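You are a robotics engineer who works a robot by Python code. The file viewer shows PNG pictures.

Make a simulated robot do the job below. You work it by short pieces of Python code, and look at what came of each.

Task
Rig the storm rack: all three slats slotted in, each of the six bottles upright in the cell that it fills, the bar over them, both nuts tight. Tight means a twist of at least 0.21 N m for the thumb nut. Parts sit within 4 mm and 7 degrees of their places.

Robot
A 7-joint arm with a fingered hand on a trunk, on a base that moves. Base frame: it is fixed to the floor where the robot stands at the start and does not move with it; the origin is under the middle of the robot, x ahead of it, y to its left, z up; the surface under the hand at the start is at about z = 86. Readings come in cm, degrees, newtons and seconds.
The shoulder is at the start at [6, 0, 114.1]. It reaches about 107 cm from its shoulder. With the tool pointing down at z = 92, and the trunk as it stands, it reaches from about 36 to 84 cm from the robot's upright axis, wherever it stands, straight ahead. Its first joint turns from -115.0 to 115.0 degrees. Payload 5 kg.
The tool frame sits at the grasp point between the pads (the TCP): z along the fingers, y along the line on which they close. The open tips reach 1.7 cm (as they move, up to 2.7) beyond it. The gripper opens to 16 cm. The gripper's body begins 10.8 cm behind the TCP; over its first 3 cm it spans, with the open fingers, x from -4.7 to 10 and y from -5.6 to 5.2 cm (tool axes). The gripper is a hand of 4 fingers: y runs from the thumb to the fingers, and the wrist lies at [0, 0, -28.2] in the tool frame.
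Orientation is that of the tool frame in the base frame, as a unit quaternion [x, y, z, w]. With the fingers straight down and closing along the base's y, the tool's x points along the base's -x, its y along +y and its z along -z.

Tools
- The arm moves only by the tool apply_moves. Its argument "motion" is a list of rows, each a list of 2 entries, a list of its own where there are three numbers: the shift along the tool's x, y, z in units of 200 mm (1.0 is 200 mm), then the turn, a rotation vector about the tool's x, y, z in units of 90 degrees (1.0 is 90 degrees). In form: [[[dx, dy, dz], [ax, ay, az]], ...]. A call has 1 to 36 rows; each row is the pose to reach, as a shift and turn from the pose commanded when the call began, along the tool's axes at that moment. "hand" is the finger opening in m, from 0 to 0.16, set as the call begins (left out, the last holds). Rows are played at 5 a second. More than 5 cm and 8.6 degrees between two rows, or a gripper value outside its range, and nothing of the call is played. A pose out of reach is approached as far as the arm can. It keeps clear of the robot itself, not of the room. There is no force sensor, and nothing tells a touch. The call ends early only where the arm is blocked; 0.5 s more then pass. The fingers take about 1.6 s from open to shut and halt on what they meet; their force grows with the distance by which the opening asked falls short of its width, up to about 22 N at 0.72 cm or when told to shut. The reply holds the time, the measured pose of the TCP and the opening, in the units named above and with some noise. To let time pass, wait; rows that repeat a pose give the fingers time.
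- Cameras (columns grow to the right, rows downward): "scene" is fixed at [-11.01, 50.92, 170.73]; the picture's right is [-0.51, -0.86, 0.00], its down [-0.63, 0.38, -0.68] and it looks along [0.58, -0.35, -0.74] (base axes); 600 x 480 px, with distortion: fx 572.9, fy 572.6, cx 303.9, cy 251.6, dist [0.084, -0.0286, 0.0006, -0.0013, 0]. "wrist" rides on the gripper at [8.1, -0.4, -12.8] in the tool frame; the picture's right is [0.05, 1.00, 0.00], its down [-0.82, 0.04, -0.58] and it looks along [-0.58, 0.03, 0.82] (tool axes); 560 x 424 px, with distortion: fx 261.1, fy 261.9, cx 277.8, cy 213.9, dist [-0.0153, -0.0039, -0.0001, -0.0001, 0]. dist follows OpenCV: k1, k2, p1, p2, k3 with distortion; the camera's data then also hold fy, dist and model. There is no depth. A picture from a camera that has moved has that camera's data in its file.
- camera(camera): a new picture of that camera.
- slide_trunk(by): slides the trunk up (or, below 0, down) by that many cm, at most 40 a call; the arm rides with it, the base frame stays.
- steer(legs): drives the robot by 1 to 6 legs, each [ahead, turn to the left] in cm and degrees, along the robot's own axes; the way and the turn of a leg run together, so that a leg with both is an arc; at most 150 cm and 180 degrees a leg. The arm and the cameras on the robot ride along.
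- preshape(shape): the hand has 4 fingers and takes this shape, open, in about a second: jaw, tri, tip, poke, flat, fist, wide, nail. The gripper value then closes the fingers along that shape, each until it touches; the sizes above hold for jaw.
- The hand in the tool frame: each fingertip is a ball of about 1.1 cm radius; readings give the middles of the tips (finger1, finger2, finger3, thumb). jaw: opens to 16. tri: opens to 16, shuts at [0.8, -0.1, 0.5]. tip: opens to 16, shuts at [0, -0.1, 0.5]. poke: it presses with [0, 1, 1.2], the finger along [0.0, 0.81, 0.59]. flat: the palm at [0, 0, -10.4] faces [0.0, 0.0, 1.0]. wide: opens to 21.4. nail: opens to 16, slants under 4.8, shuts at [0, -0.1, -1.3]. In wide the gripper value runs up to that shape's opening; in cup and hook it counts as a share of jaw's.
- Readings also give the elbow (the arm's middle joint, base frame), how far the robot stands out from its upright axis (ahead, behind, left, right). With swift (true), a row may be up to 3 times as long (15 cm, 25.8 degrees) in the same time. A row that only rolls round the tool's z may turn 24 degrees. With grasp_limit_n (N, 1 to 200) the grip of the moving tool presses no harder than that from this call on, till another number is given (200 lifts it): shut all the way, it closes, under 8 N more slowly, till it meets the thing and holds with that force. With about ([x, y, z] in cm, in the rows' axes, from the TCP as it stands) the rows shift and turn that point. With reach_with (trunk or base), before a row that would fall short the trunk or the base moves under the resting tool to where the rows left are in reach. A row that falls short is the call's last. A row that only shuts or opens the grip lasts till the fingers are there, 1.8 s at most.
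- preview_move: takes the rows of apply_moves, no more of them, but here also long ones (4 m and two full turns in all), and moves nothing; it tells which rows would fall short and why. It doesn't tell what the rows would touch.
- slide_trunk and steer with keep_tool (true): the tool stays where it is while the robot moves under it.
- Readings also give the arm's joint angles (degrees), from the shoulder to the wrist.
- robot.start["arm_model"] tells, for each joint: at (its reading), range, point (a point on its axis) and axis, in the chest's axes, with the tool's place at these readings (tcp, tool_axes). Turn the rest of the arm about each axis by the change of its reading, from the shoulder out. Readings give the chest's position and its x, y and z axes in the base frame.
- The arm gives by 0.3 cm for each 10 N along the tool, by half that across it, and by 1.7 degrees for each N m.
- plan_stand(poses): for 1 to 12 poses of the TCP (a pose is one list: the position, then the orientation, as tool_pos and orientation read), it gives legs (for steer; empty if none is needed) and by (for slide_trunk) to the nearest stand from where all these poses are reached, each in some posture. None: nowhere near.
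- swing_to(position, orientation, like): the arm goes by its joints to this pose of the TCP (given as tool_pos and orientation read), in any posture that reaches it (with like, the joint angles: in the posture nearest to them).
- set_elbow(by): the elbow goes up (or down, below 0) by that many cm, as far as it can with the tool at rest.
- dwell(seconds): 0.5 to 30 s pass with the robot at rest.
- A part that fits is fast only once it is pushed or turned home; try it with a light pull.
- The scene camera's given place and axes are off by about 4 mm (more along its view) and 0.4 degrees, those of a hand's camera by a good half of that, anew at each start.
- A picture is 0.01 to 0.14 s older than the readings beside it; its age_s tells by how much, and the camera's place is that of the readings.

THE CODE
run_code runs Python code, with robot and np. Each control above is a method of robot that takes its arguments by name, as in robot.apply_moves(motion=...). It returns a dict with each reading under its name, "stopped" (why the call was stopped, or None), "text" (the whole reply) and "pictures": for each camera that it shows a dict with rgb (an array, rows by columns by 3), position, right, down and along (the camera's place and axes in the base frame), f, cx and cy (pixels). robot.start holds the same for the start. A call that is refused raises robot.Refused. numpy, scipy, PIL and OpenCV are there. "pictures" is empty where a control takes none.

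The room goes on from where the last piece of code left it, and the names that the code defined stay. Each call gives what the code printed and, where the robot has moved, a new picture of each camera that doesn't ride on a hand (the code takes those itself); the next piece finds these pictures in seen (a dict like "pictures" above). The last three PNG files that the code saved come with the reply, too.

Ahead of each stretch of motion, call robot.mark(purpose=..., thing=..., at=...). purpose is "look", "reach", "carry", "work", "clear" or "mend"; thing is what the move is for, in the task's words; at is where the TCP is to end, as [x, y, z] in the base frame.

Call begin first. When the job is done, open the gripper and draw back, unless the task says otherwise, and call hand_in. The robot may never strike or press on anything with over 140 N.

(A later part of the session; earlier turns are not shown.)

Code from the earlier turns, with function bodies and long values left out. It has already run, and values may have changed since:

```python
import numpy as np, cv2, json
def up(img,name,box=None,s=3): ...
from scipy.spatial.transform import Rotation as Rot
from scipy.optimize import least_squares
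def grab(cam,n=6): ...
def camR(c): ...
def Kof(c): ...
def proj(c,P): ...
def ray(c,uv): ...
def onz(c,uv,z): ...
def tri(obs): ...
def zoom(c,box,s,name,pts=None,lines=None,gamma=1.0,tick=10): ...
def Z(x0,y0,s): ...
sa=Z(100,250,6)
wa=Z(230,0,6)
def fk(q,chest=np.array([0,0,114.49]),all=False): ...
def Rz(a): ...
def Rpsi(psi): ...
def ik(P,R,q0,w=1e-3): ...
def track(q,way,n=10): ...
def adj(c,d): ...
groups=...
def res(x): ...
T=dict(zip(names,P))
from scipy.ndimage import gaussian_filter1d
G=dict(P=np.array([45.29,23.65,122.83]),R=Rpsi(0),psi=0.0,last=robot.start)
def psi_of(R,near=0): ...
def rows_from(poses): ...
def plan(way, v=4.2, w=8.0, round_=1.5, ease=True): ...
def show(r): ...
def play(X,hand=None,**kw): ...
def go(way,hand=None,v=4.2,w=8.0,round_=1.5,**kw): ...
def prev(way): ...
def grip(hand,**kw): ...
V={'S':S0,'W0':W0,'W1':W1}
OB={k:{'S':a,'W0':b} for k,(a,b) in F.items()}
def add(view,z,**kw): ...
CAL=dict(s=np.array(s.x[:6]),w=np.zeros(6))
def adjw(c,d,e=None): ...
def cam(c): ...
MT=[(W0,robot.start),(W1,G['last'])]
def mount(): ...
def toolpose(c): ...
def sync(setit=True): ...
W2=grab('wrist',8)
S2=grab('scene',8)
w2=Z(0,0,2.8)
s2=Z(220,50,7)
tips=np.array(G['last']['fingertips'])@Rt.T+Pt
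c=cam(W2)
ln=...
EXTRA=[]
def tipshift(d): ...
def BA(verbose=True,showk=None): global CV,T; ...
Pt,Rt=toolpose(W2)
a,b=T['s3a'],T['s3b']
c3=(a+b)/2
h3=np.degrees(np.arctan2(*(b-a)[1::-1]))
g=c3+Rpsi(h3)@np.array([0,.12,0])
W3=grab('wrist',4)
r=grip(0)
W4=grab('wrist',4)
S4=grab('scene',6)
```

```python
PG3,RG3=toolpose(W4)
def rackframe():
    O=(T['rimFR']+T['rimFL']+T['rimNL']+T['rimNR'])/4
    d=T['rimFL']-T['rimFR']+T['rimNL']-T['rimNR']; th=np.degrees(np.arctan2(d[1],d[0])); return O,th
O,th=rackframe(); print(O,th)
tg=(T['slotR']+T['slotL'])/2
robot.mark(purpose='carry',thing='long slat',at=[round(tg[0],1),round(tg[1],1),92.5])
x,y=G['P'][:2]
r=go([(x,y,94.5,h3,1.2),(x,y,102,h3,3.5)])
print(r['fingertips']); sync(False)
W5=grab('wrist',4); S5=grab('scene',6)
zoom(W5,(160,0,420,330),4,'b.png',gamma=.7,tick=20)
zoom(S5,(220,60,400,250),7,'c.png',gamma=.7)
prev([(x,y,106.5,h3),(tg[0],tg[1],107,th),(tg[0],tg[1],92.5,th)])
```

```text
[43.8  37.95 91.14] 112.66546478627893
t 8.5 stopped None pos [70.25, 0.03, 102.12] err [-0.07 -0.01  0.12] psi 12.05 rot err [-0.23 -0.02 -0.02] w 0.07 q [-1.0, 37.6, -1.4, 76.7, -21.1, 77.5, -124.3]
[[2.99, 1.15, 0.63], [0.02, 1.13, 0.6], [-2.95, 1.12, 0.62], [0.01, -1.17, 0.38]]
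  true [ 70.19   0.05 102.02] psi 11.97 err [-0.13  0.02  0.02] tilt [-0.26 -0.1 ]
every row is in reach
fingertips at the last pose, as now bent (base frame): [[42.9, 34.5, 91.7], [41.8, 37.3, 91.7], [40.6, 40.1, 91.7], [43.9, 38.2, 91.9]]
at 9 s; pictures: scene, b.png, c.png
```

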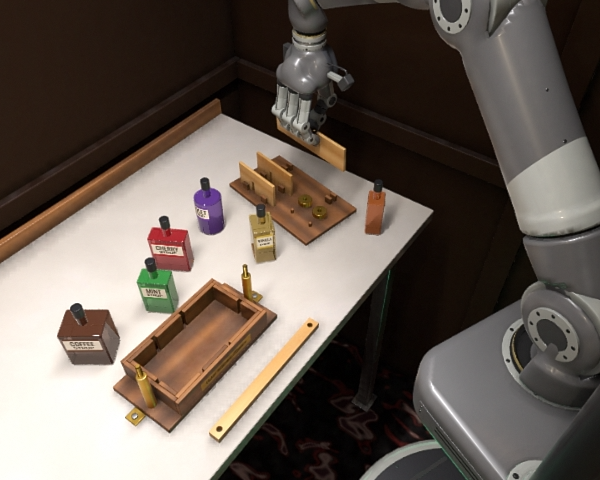

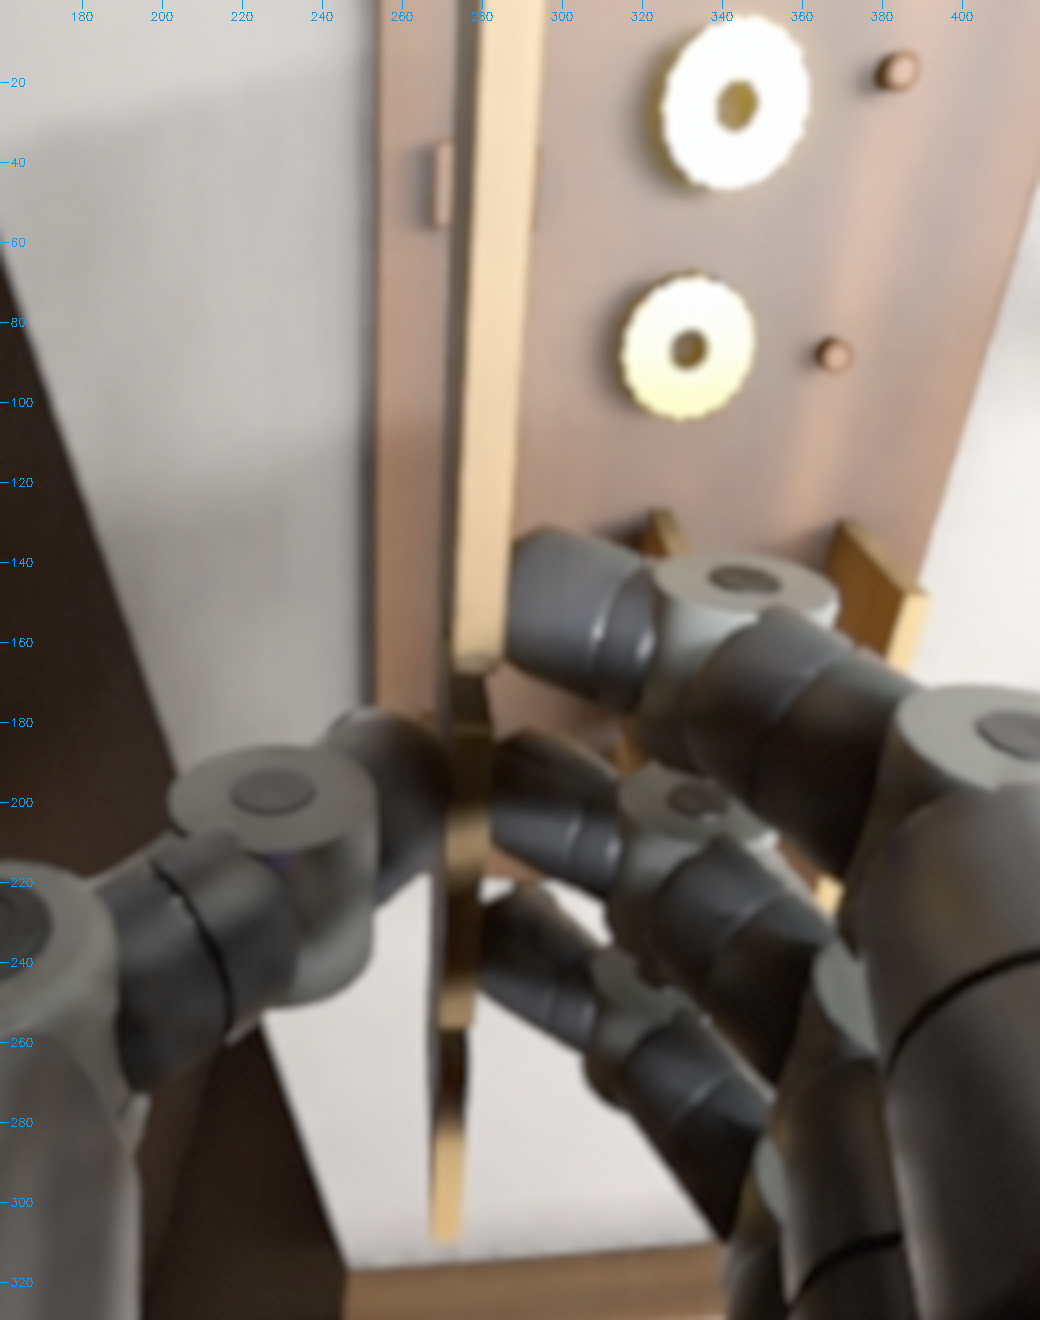

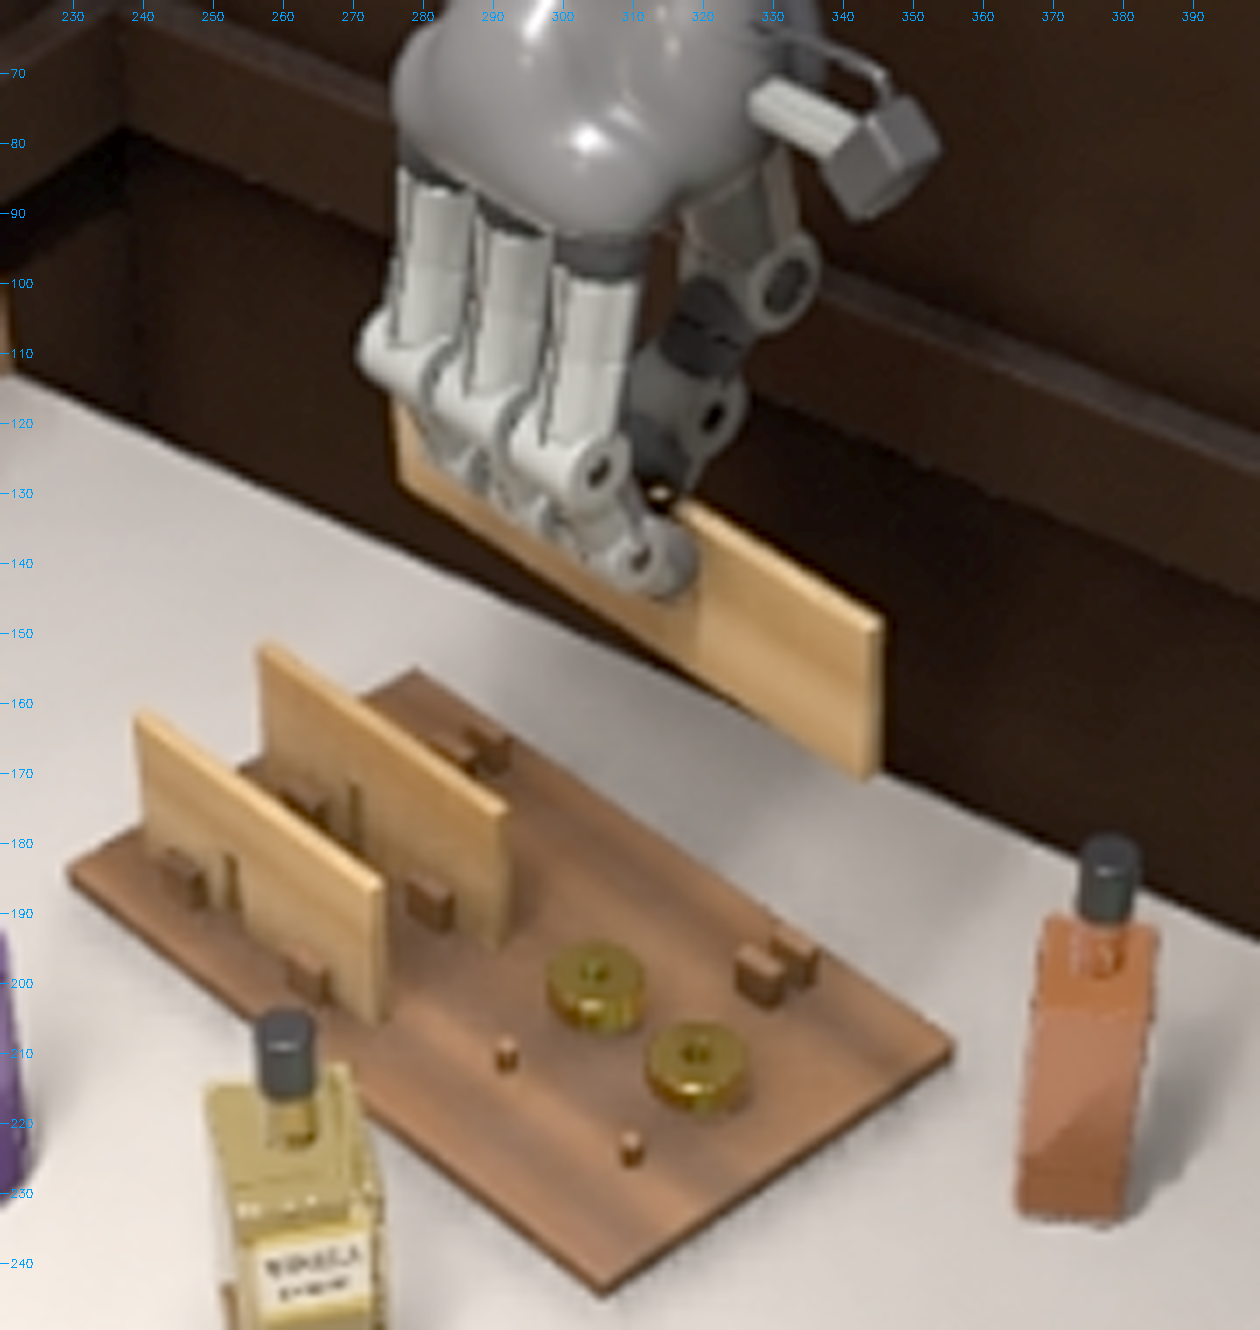

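```python
from scipy.ndimage import map_coordinates, gaussian_filter
def edge_pts(c,A,B,n=20,rng=4,sign=0,t0=0,t1=1,minq=4):
    # subpixel edge points near the projected segment A-B; sign: brightness step along the left-hand normal
    img=c['rgb'].astype(float); out=[]
    for t in np.linspace(t0,t1,n):
        P=np.array(A)*(1-t)+np.array(B)*t; uv=proj(c,[P,P+1e-2*(np.array(B)-A)]); d=uv[1]-uv[0]; d/=np.linalg.norm(d); nn=np.array([-d[1],d[0]])
        if not(3<uv[0,0]<img.shape[1]-4 and 3<uv[0,1]<img.shape[0]-4): continue
        ss=np.arange(-rng-1,rng+1.01,.25)
        pr=np.mean([[map_coordinates(img[...,k],[(uv[0,1]+ss*nn[1]+o*d[1]),(uv[0,0]+ss*nn[0]+o*d[0])],order=1,mode='nearest') for k in range(3)] for o in(-1,0,1)],0)
        gr=gaussian_filter1d(pr,2.5,axis=1,order=1)*4
        m=np.linalg.norm(gr,axis=0)/1.73 if sign==0 else sign*gr.mean(0)
        i=4+np.argmax(m[4:-4])
        if m[i]<minq or m[i]<m[i-1] or m[i]<m[i+1]: continue
        o=.5*(m[i-1]-m[i+1])/(m[i-1]-2*m[i]+m[i+1]-1e-9)
        out.append(uv[0]+nn*(ss[i]+.25*o))
    return np.array(out).reshape(-1,2)
def rays(c,uv):
    n=cv2.undistortPoints(np.array(uv,float).reshape(-1,1,2),Kof(c),np.array(c['dist'],float)).reshape(-1,2)
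    d=np.c_[n,np.ones(len(n))]@camR(c); return d/np.linalg.norm(d,axis=1)[:,None]
def lres(c,A,B,D):
    n=np.cross(np.array(A)-c['position'],np.array(B)-c['position']); n/=np.linalg.norm(n); return D@n*c['f']
def toolcam(W):
    # the calibrated wrist camera expressed in the tool frame
    Pt,Rt=toolpose(W); c=dict(cam(W)); c['position']=Rt.T@(c['position']-Pt)
    for k in ['right','down','along']: c[k]=Rt.T@c[k]
    return c
def rowedges(W,v,u0,u1,thr=5):
    pr=W['rgb'][v-1:v+2,u0:u1].astype(float).mean(0); g=np.linalg.norm(gaussian_filter1d(pr,.6,axis=0,order=1),axis=1)/1.73
    gs=gaussian_filter1d(pr.mean(1),.6,order=1)
    return [(round(u0+i+.5*(g[i-1]-g[i+1])/(g[i-1]-2*g[i]+g[i+1]),2),int(np.sign(gs[i])*g[i])) for i in range(1,len(g)-1) if g[i]>thr and g[i]>=g[i-1] and g[i]>g[i+1]]
def ontool(W,uv,z): return onz(toolcam(W),uv,z)
for W in (W4,W5):
  for v in [5,30,70,100,120,230,295,305]:
    e=rowedges(W,v,258,305); print(v,[(u,g,ontool(W,(u,v),-.44)[:2].round(2).tolist(),round(ontool(W,(u,v),5.5)[1],2)) for u,g in e])
```

```text
5 [(np.float64(275.06), 12, [8.86, -0.5], np.float64(-0.57)), (np.float64(278.36), 38, [8.87, -0.38], np.float64(-0.39)), (np.float64(293.76), -22, [8.9, 0.2], np.float64(0.46))]
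30 [(np.float64(274.36), 12, [8.08, -0.49], np.float64(-0.56)), (np.float64(277.39), 38, [8.09, -0.37], np.float64(-0.38)), (np.float64(292.25), -24, [8.12, 0.2], np.float64(0.47))]
70 [(np.float64(275.76), 38, [6.7, -0.37], np.float64(-0.38)), (np.float64(289.46), -27, [6.73, 0.2], np.float64(0.47)), (np.float64(298.98), 9, [6.75, 0.6], np.float64(1.06))]
100 [(np.float64(274.38), 42, [5.52, -0.38], np.float64(-0.39)), (np.float64(287.6), -25, [5.55, 0.21], np.float64(0.48))]
120 [(np.float64(273.66), 40, [4.65, -0.37], np.float64(-0.38)), (np.float64(286.28), -29, [4.68, 0.21], np.float64(0.48))]
230 [(np.float64(266.85), 18, [-1.88, -0.51], np.float64(-0.58)), (np.float64(270.18), -20, [-1.87, -0.31], np.float64(-0.28)), (np.float64(300.76), 8, [-1.77, 1.55], np.float64(2.46))]
295 [(np.float64(266.26), -28, [-8.08, -0.38], np.float64(-0.4)), (np.float64(274.7), 17, [-8.05, 0.24], np.float64(0.53))]
305 [(np.float64(266.37), -21, [-9.3, -0.34], np.float64(-0.34)), (np.float64(274.05), 16, [-9.27, 0.25], np.float64(0.54))]
5 [(np.float64(273.64), -24, [8.86, -0.55], np.float64(-0.65)), (np.float64(280.0), 47, [8.87, -0.32], np.float64(-0.3)), (np.float64(295.25), -18, [8.9, 0.25], np.float64(0.55))]
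30 [(np.float64(272.85), -23, [8.08, -0.55], np.float64(-0.64)), (np.float64(278.97), 48, [8.09, -0.31], np.float64(-0.29)), (np.float64(293.75), -20, [8.12, 0.26], np.float64(0.56))]
70 [(np.float64(271.64), -22, [6.69, -0.54], np.float64(-0.63)), (np.float64(277.2), 49, [6.71, -0.31], np.float64(-0.29)), (np.float64(290.78), -19, [6.74, 0.26], np.float64(0.55))]
100 [(np.float64(270.64), -19, [5.51, -0.54], np.float64(-0.63)), (np.float64(275.8), 46, [5.52, -0.31], np.float64(-0.29)), (np.float64(288.89), -20, [5.55, 0.27], np.float64(0.57))]
120 [(np.float64(269.87), -14, [4.64, -0.55], np.float64(-0.64)), (np.float64(274.85), 47, [4.65, -0.32], np.float64(-0.3)), (np.float64(287.66), -26, [4.68, 0.27], np.float64(0.58))]
230 [(np.float64(266.96), -57, [-1.88, -0.5], np.float64(-0.57)), (np.float64(270.79), -14, [-1.87, -0.27], np.float64(-0.23)), (np.float64(302.95), 29, [-1.76, 1.68], np.float64(2.66))]
295 [(np.float64(266.39), -30, [-8.08, -0.37], np.float64(-0.38)), (np.float64(268.85), 16, [-8.07, -0.19], np.float64(-0.11)), (np.float64(275.36), 16, [-8.05, 0.29], np.float64(0.61))]
305 [(np.float64(266.58), -14, [-9.3, -0.33], np.float64(-0.31)), (np.float64(274.64), 11, [-9.27, 0.29], np.float64(0.61))]
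at 9 s; pictures: none, as the robot has not moved
```

```python
G['t']=np.zeros(2)
def Rof(y): return Rpsi(y[3])@Rot.from_rotvec(np.radians([y[4],y[5],0])).as_matrix()
def cur(): return np.r_[G['P'],G['psi'],G['t']]
def wp(p,psi,t=(0,0),v=4.2): return np.r_[p[0],p[1],p[2],psi,t[0],t[1],v]
def plan(way,w=8.0,round_=1.5,start=None):
    W=[cur() if start is None else start]+[p[:6] for p in way]; vs=[p[6] for p in way]
    dur=[max(np.linalg.norm((b-a)[:3])/vv,np.linalg.norm((b-a)[3:])/w,1e-3) for a,b,vv in zip(W[:-1],W[1:],vs)]
    tt=np.r_[0,np.cumsum(dur)]; dt=.02; k=int(round_/dt)|1
    t=np.arange(-round_/2,tt[-1]+round_/2+dt,dt); X=np.stack([np.interp(t,tt,np.array(W)[:,i]) for i in range(6)],1)
    Xp=np.r_[np.repeat(X[:1],k//2,0),X,np.repeat(X[-1:],k//2,0)]
    X=np.stack([np.convolve(Xp[:,i],np.ones(k)/k,'valid') for i in range(6)],1)
    n=max(1,int(np.ceil((t[-1]-t[0])-.05))); ts=np.linspace(t[0],t[-1],n+1)[1:]
    out=np.stack([np.interp(ts,t,X[:,i]) for i in range(6)],1); out[-1]=W[-1]
    return out
def play(X,hand=None,**kw):
    X=np.atleast_2d(X); r=None
    for i in range(0,len(X),36):
        Y=X[i:i+36]; a=dict(motion=rows_from([(y[:3],Rof(y)) for y in Y]),**kw)
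        if hand is not None and i==0: a['hand']=hand/100
        r=robot.apply_moves(**a); G['P']=Y[-1,:3].copy(); G['psi']=float(Y[-1,3]); G['t']=Y[-1,4:6].copy(); G['R']=Rof(Y[-1]); G['last']=r
        P,R=sync()
        print('t',r['time'],'rows',len(Y),'stopped',r['stopped'],'pos',P,'err',P-G['P'],'rot err(tool)',np.degrees(Rot.from_matrix(G['R'].T@R).as_rotvec()),'w',r['width'],'q',r['joint angles'])
        if r['stopped']: print(r['text']); raise RuntimeError('stopped')
    return r
def sync():
    c=dict(robot.camera(camera='wrist')['pictures']['wrist']); c['rgb']=None
    if not any(r is G['last'] for _,r in MT): MT.append((c,G['last']))
    return toolpose(c)
def go(way,hand=None,w=8.0,round_=1.5,**kw): return play(plan(way,w,round_),hand,**kw)
def prev(way):
    X=plan(way); X=X[np.unique(np.linspace(0,len(X)-1,min(36,len(X))).round().astype(int))]
    r=robot.preview_move(motion=rows_from([(y[:3],Rof(y)) for y in X])); print(r['text'])
def grip(hand,**kw): return play([cur()],hand,**kw)
tl=(-3.1,0)
way=[wp((68,3,106.5),18,(-.5,0)),wp((tg[0],tg[1],106.5),th,tl),wp((tg[0],tg[1],105),th,tl,2)]
prev(way+[wp((tg[0],tg[1],92.4),th,tl)])
r=go(way); print(r['text'])
W6=grab('wrist',8); S6=grab('scene',8)
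zoom(W6,(0,0,560,424),2.8,'a.png',gamma=.7,tick=20)
zoom(W6,(170,0,400,250),5,'b.png',gamma=.7)
```

```text
every row is in reach
fingertips at the last pose, as now bent (base frame): [[42.9, 34.5, 91.7], [41.7, 37.3, 91.7], [40.6, 40.0, 91.7], [43.9, 38.2, 91.8]]
t 12.3 rows 16 stopped None pos [ 42.63  37.96 104.76] err [-0.18  0.36 -0.24] rot err(tool) [ 0.01  0.11 -0.02] w 0.08 q [-24.0, 23.8, 26.8, 98.0, -31.2, 75.2, -169.9]
time: 12.3
tool_pos: [42.63, 37.75, 104.75]
orientation: [0.832, -0.555, -0.015, 0.023]
width: 0.08
shape: jaw
fingertips: [[2.99, 1.15, 0.63], [0.02, 1.13, 0.6], [-2.95, 1.12, 0.62], [0.01, -1.17, 0.38]]
joint angles: [-24.0, 23.8, 26.8, 98.0, -31.2, 75.2, -169.9]
elbow: [22.59, 9.35, 147.99]
joints allow a turn about the tool's z of: [360.0, -10.0]
trunk travel left (down, up): [-75.0, 24.0]
robot x, y, heading: [-0.02, -0.11, 0.0]
stands out: [50.4, 30.2, 45.1, 34.5]
chest position: [0.01, -0.04, 114.45]
chest axes: [[1.0, 0.0, -0.0001], [0.0, 1.0, -0.0002], [0.0001, 0.0002, 1.0]]
at 12 s; pictures: scene, a.png, b.png
```

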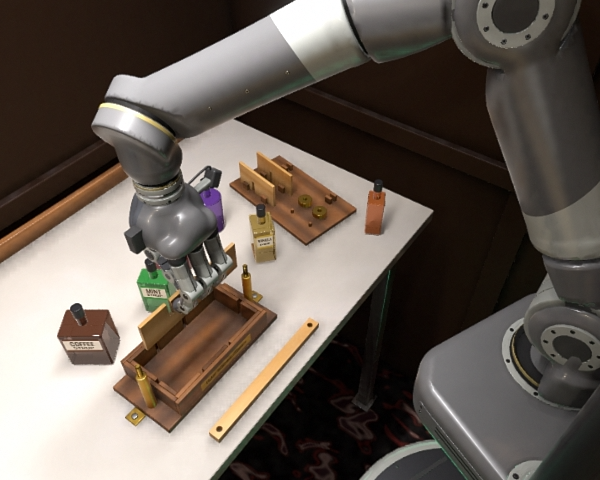

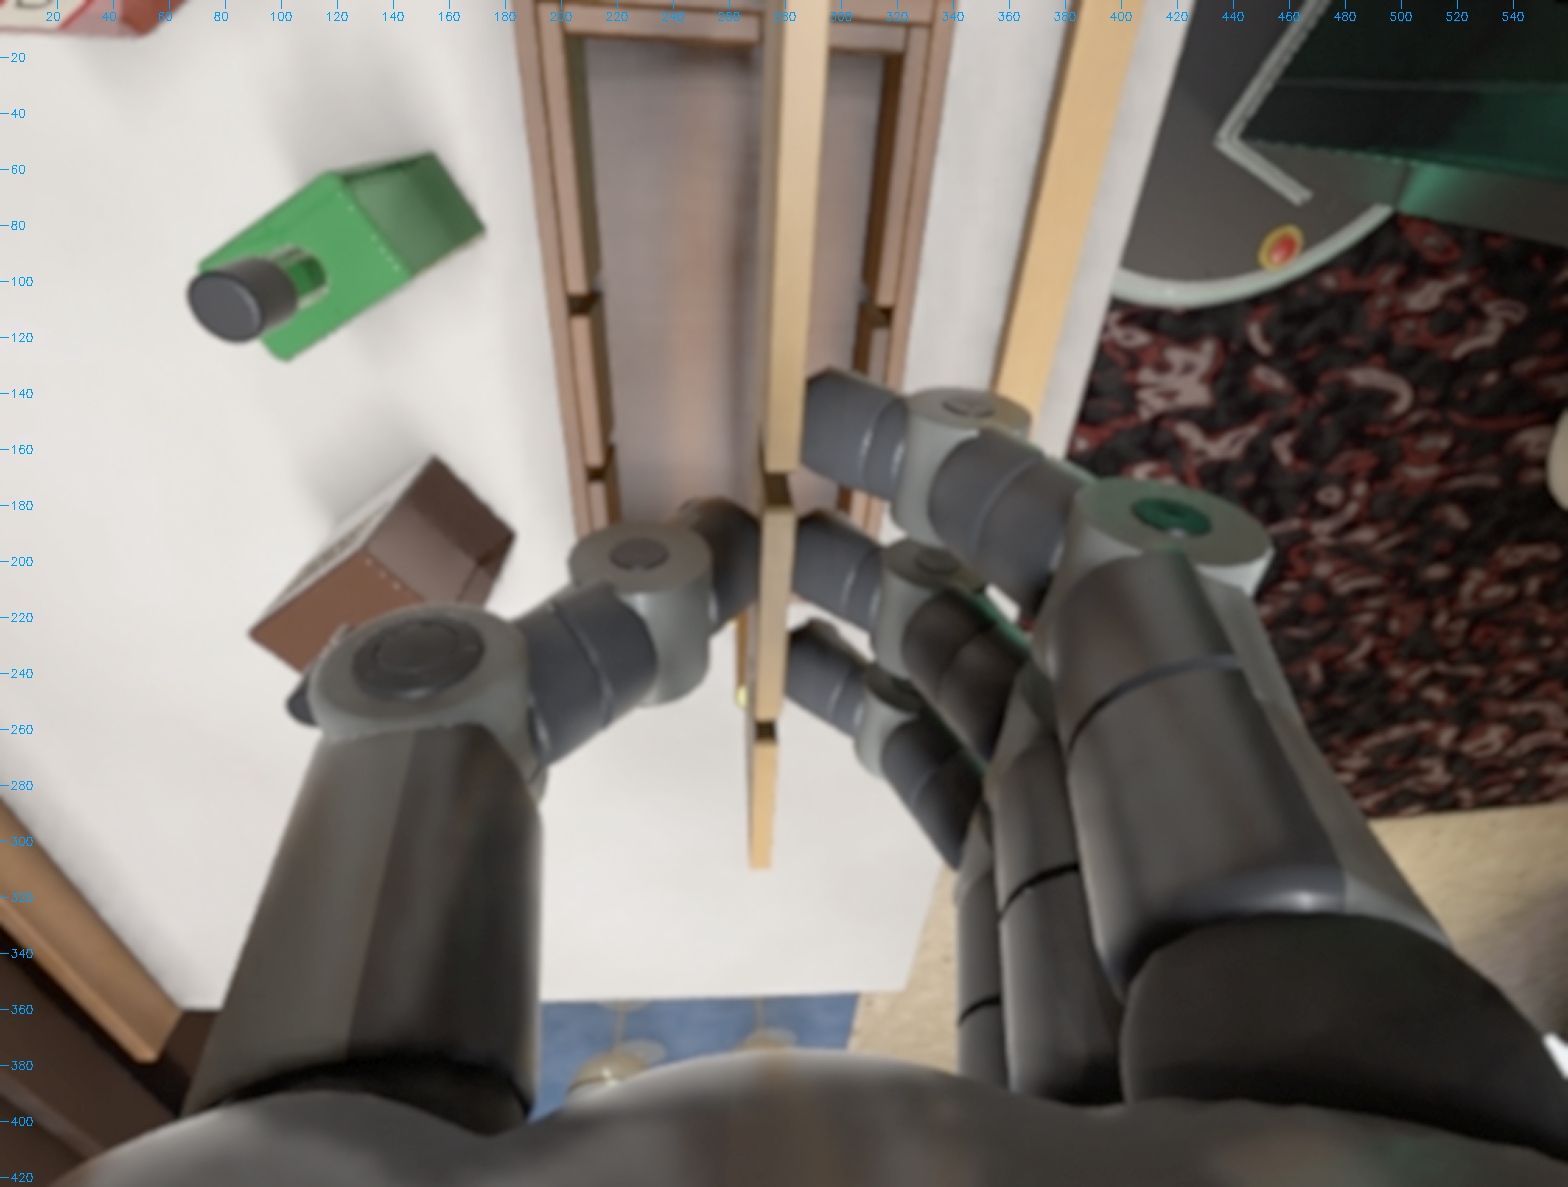

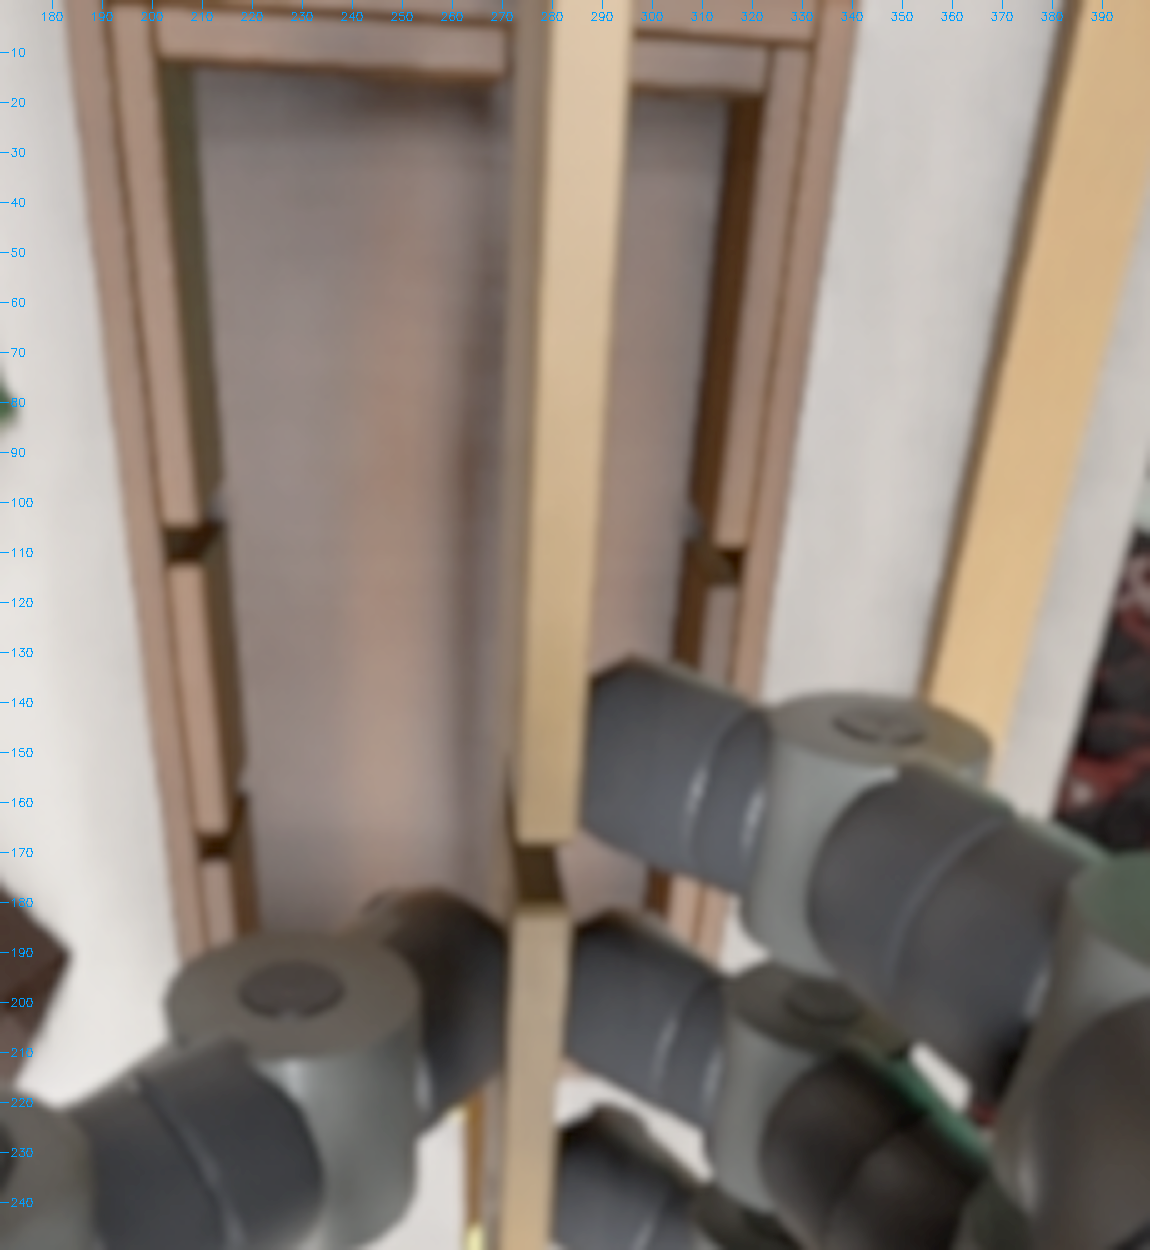

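```python
V['W6']=W6; z6=Z(170,0,5); w2=Z(0,0,2.8)
add('W6',z6,slotF1=(183,544),slotN1=(724,566),slotF2=(213,846),innFR=(160,61),innNR=(764,97))
add('W6',w2,capM=(224,305),mintb=(486,231),mint1=(414,276),mint3=(285,363),mint2=(330,170),cofb=(516,536),cofb2=(435,455))
add('S',sa,innFR=(678,219),innNR=(950,369),innFL=(194,659)); add('W0',wa,innFR=(538,822),innNR=(432,459),innFL=(1213,588),innNL=(1202,170))
groups[0]+=['innFR','innNR','innFL']
BA(showk=['slotR','slotL','slotF1','slotN1','slotF2','innFR','innNR','innFL','capM','studL','studR'])
O,th=rackframe(); print(O,th)
for k in list(OB)[:20]+['innFR','innNR','innFL']: print(k,Rz(-th)@(T[k]-O))
for v in [30,70,100,120,230,295,305]:
    e=rowedges(W6,v,262,302,3); print(v,[(float(u),g,ontool(W6,(u,v),-.44)[:2].round(2).tolist(),float(round(ontool(W6,(u,v),5.5)[1],2))) for u,g in e])
```

```text
scene [-1.34  0.4   0.27 -0.09  0.15 -0.38] hand [ 0.2  -0.24 -0.1   0.06 -0.03 -0.13] sd [0.06 0.12 0.15 0.09 0.08 0.09] tipshift [0.28 0.17 0.06] cost 74.9
studR [47.01 26.78 98.26] sd [0.08 0.06 0.21] {'S': [-0.2, -0.2], 'W0': [-0.1, -0.4]}
studL [37.74 48.76 98.28] sd [0.07 0.07 0.21] {'S': [0.0, 0.1], 'W0': [-0.0, 0.1]}
slotR [46.14 28.85 90.98] sd [0.07 0.06 0.21] {'S': [0.1, -0.1], 'W0': [0.3, 0.0]}
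slotL [38.6  46.78 90.97] sd [0.07 0.07 0.21] {'S': [0.2, -0.2], 'W0': [0.8, 0.1]}
slotF1 [48.88 38.5  91.  ] sd [0.06 0.06 0.21] {'S': [-0.2, 0.2], 'W0': [-0.0, 0.2], 'W6': [0.1, -0.3]}
slotF2 [46.44 44.36 91.  ] sd [0.07 0.06 0.21] {'S': [0.1, 0.3], 'W0': [-0.2, 0.3], 'W6': [-0.1, 0.1]}
slotN1 [39.09 34.45 90.97] sd [0.05 0.05 0.2 ] {'S': [-0.4, -0.1], 'W0': [-0.4, 0.3], 'W6': [0.8, 0.2]}
capM [56.08 39.93 98.29] sd [0.06 0.06 0.2 ] {'S': [0.3, 0.1], 'W0': [0.4, 0.8], 'W6': [0.0, 0.0]}
innFR [51.44 31.5  90.99] sd [0.05 0.05 0.21] {'W6': [-0.1, -0.2], 'S': [-0.1, 0.0], 'W0': [0.1, -1.1]}
innNR [42.43 27.54 90.99] sd [0.05 0.06 0.21] {'W6': [0.2, -2.0], 'S': [-2.2, 0.6], 'W0': [0.5, -0.1]}
innFL [44.34 48.78 90.98] sd [0.08 0.07 0.21] {'S': [0.2, 0.0], 'W0': [0.5, 0.4]}
[43.37 38.17 90.99] 112.69213541058599
rimFR [-10.68  -6.28  -0.  ]
rimFL [10.7  -6.31 -0.  ]
rimNL [10.68  6.31  0.01]
rimNR [-10.7    6.28  -0.  ]
baseNR [-13.36   6.32  -4.05]
baseNL [13.48  6.4  -4.05]
baseFL [13.52 -6.2  -4.03]
baseFR [-13.41  -6.25  -4.04]
screwR [-14.68   0.02  -4.62]
studR [-11.9    1.03   7.28]
studL [11.95  1.11  7.29]
shR [-11.87   1.06   4.62]
shL [12.01  1.11  4.61]
barholeR [-14.92  12.5   -3.75]
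slotR [-9.67  1.04 -0.  ]
slotL [ 9.79  1.07 -0.01]
slotF1 [-1.82 -5.21  0.01]
slotF2 [ 4.53 -5.23  0.01]
slotN1 [-1.77  5.38 -0.01]
slotN2 [4.51 5.42 0.  ]
innFR [-9.27 -4.88  0.  ]
innNR [-9.44  4.97  0.01]
innFL [ 9.42 -4.99 -0.  ]
30 [(272.37, 5, [8.38, -0.39], -0.5), (279.15, 29, [8.39, -0.13], -0.1), (294.02, -31, [8.42, 0.45], 0.75)]
70 [(263.07, -4, [6.97, -0.72], -0.99), (270.66, 11, [6.99, -0.4], -0.52), (277.44, 25, [7.0, -0.12], -0.1), (290.96, -21, [7.03, 0.44], 0.74)]
100 [(265.27, 3, [5.8, -0.6], -0.81), (269.74, 7, [5.81, -0.4], -0.51), (276.13, 22, [5.82, -0.12], -0.09), (289.04, -17, [5.85, 0.45], 0.75)]
120 [(265.6, 4, [4.93, -0.56], -0.75), (269.41, 4, [4.94, -0.39], -0.49), (275.21, 18, [4.95, -0.12], -0.09), (287.49, -14, [4.98, 0.45], 0.75)]
230 [(262.89, -35, [-1.57, -0.56], -0.74), (266.24, 14, [-1.56, -0.35], -0.44), (271.03, 12, [-1.54, -0.07], -0.01), (280.43, -34, [-1.51, 0.5], 0.83), (299.85, 9, [-1.45, 1.68], 2.56)]
295 [(266.4, -25, [-7.72, -0.18], -0.18), (268.78, 12, [-7.71, 0.0], 0.08), (275.54, 15, [-7.68, 0.5], 0.82)]
305 [(266.76, -18, [-8.92, -0.12], -0.09), (274.86, 16, [-8.89, 0.51], 0.83)]
at 12 s; pictures: none, as the robot has not moved
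```

```python
pm,Rm=mount(); print(pm)
for c,r in MT:
    P,R=toolpose(c); Rr=Rot.from_quat(r['orientation']).as_matrix(); p2,R2=fk(r['joint angles'],np.array(r['chest position']))
    print(r['time'],'cam-read',P-r['tool_pos'],'tool axes',R.T@(P-r['tool_pos']),'rot',np.degrees(Rot.from_matrix(Rr.T@R).as_rotvec()),'fk-read',p2-r['tool_pos'],'chest',r['chest position'])
print(W6['position'],MT[-1][0]['position'])
```

```text
[  8.11  -0.35 -12.84]
0.0 cam-read [-0.05  0.11  0.07] tool axes [ 0.05  0.11 -0.07] rot [ 0.04 -0.03 -0.05] fk-read [-0.04  0.06 -0.35] chest [-0.01, 0.0, 114.49]
3.0 cam-read [ 0.04 -0.05  0.03] tool axes [-0.03 -0.05 -0.03] rot [-0.03  0.05 -0.04] fk-read [-0.03  0.1  -0.33] chest [0.0, 0.0, 114.49]
4.6 cam-read [ 0.03 -0.02  0.07] tool axes [-0.02 -0.02 -0.08] rot [ 0.02 -0.01  0.  ] fk-read [-0.03  0.11 -0.46] chest [0.0, 0.0, 114.49]
5.9 cam-read [-0.06 -0.01 -0.04] tool axes [0.06 0.01 0.04] rot [-0.05 -0.    0.04] fk-read [-0.07 -0.03 -0.5 ] chest [-0.0, -0.05, 114.49]
6.8 cam-read [-0.05 -0.01 -0.04] tool axes [ 0.05 -0.    0.04] rot [-0.07 -0.    0.05] fk-read [-0.09 -0.06 -0.55] chest [0.02, -0.05, 114.49]
8.5 cam-read [-0.1   0.02 -0.1 ] tool axes [0.09 0.04 0.1 ] rot [ 0.04 -0.08  0.1 ] fk-read [-0.02 -0.06 -0.52] chest [0.01, -0.05, 114.49]
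12.3 cam-read [-0.    0.21  0.01] tool axes [-0.2  -0.08 -0.01] rot [ 0.05  0.08 -0.1 ] fk-read [ 0.06 -0.02 -0.49] chest [0.01, -0.04, 114.45]
[ 46.71  30.91 117.57] [ 46.71  30.91 117.57]
at 12 s; pictures: none, as the robot has not moved
```

```python
import inspect
POSESD=[.07]*3+[.07]*3
def BA(verbose=True,showk=None):
    global T,CV
    ks=[k for k in OB if len(OB[k])>=2]; wv=[v for v in V if v!='S']
    for k in ks:
        if k not in T: T[k]=tri([(cam(V[v]),uv) for v,uv in OB[k].items()])[0]
    idx={v:[i for i,k in enumerate(ks) if v in OB[k]] for v in V}; UV={v:np.array([OB[ks[i]][v] for i in idx[v]]) for v in V}
    n0=12+6*len(wv); pm,Rm=mount()
    gi=[[ks.index(k) for k in g if k in ks] for g in groups]
    rob=lambda r:r/(1+r*r/4)**.25
    def cams(x):
        C={'S':adj(V['S'],x[:6])}
        for j,v in enumerate(wv): C[v]=adjw(V[v],x[6:12],x[12+6*j:18+6*j])
        return C
    def res(x):
        C=cams(x); P=x[n0:].reshape(-1,3); r=[x[:3]/.4,x[3:6]/.4,x[6:9]/.2,x[9:12]/.2,x[12:n0]/np.tile(POSESD,len(wv))]
        ts=Rm.T@x[6:9]+np.cross(np.radians(Rm.T@x[9:12]),-pm); r.append((ts[:2]-[.08,-.07])/.12)
        for v in V:
            if len(idx[v]): r.append(rob(((proj(C[v],P[idx[v]])-UV[v])/(.35 if v=='S' else .5)).ravel()))
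        for g in gi:
            if len(g)>1: z=P[g,2]; r.append((z-z.mean())/.04)
        for f in EXTRA: r.append(np.atleast_1d(f(lambda k:P[ks.index(k)])))
        return np.concatenate(r)
    x0=np.r_[CAL['s'],CAL['w'],np.zeros(6*len(wv)),np.array([T[k] for k in ks]).ravel()]
    s=least_squares(res,x0,max_nfev=25); CAL['s']=s.x[:6]; CAL['w']=s.x[6:12]
    sd_=np.sqrt(np.diag(np.linalg.inv(s.jac.T@s.jac)))
    print('scene',CAL['s'],'hand',CAL['w'],'sd',sd_[6:12],'tipshift',tipshift(CAL['w']),'cost',round(s.cost,1))
    print({v:s.x[12+6*j:18+6*j].round(2).tolist() for j,v in enumerate(wv)})
    CV=C=cams(s.x); P=s.x[n0:].reshape(-1,3)
    for i,(k,p) in enumerate(zip(ks,P)):
        T[k]=p; e={v:np.round(proj(C[v],p)[0]-uv,1).tolist() for v,uv in OB[k].items()}
        if (verbose and (showk is None or k in showk)) or np.abs(list(e.values())).max()>1.6: print(k,p,'sd',sd_[n0+3*i:n0+3*i+3],e)
OB.pop('innNR'); 
BA(showk=['slotR','slotL','s3a','s3b'])
O,th=rackframe(); print(O,th)
print('slat',np.linalg.norm(T['s3a']-T['s3b']),np.linalg.norm(T['s1a']-T['s1b']),np.linalg.norm(T['s2a']-T['s2b']),T['s3a'][2]-T['trayA'][2])
RK=dict(ao=10.66,bo=6.28,ai=9.28,bi=4.9,u1=-1.79,u2=4.51,v=1.06,hw=.43)
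def rk(p,pose): return Rz(pose[3])@np.array([p[0],p[1],p[2] if len(p)>2 else 0])+pose[:3]
def racksegs(K):
    ao,bo,ai,bi,u1,u2,v,h=[K[k] for k in ['ao','bo','ai','bi','u1','u2','v','hw']]
    S={'oF':((-ao,-bo),(ao,-bo)),'oN':((-ao,bo),(ao,bo)),'oR':((-ao,-bo),(-ao,bo)),'oL':((ao,-bo),(ao,bo)),
       'iF':((-ai,-bi),(ai,-bi)),'iN':((-ai,bi),(ai,bi)),'iR':((-ai,-bi),(-ai,bi)),'iL':((ai,-bi),(ai,bi))}
    for nm,u in(('1',u1),('2',u2)):
        for sn,sg in(('F',-1),('N',1)):
            S['s'+sn+nm+'a']=((u-h,sg*bi),(u-h,sg*(bi+.7))); S['s'+sn+nm+'b']=((u+h,sg*bi),(u+h,sg*(bi+.7)))
    for sn,sg in(('R',-1),('L',1)):
        S['s'+sn+'a']=((sg*ai,v-h),(sg*(ai+.7),v-h)); S['s'+sn+'b']=((sg*ai,v+h),(sg*(ai+.7),v+h))
    return S
def racklines(pose,K=None): return [(rk(a,pose),rk(b,pose)) for a,b in racksegs(K or RK).values()]
RP=np.r_[O,th]
zoom(CV['W6'],(170,0,400,250),5,'b.png',lines=racklines(RP),gamma=.7)
zoom(CV['W0'],(260,0,470,160),7,'a.png',lines=racklines(RP),gamma=.7)
zoom(CV['S'],(110,260,290,440),7,'c.png',lines=racklines(RP),gamma=.7)
```

```text
scene [-1.11  0.31  0.34 -0.03  0.23 -0.43] hand [ 0.13 -0.22 -0.05  0.1  -0.03 -0.06] sd [0.07 0.12 0.16 0.1  0.1  0.11] tipshift [0.24 0.11 0.1 ] cost 57.1
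{'W0': [0.05, -0.01, 0.02, -0.01, -0.04, -0.03], 'W1': [-0.03, 0.05, -0.02, 0.01, 0.02, 0.06], 'W2': [-0.03, 0.03, -0.08, 0.0, 0.01, -0.02], 'W6': [0.04, -0.08, 0.07, -0.03, -0.01, 0.01]}
slotR [46.2  28.8  91.01] sd [0.09 0.08 0.22] {'S': [0.1, -0.1], 'W0': [0.3, 0.0]}
slotL [38.7  46.72 91.01] sd [0.1  0.1  0.22] {'S': [0.2, -0.2], 'W0': [0.8, 0.1]}
s3b [79.64  2.09 92.61] sd [0.13 0.1  0.22] {'S': [-0.3, -0.2], 'W0': [-0.2, -0.1], 'W1': [-0.0, -0.2], 'W2': [0.0, -0.0]}
s3a [60.31 -2.05 92.63] sd [0.09 0.09 0.22] {'S': [-0.1, 0.4], 'W1': [-0.2, 0.1]}
[43.45 38.11 91.02] 112.60804892999376
slat 19.76595770266428 11.044129299716985 11.032812455330902 5.870235923964842
at 12 s; pictures: b.png, a.png, c.png
```

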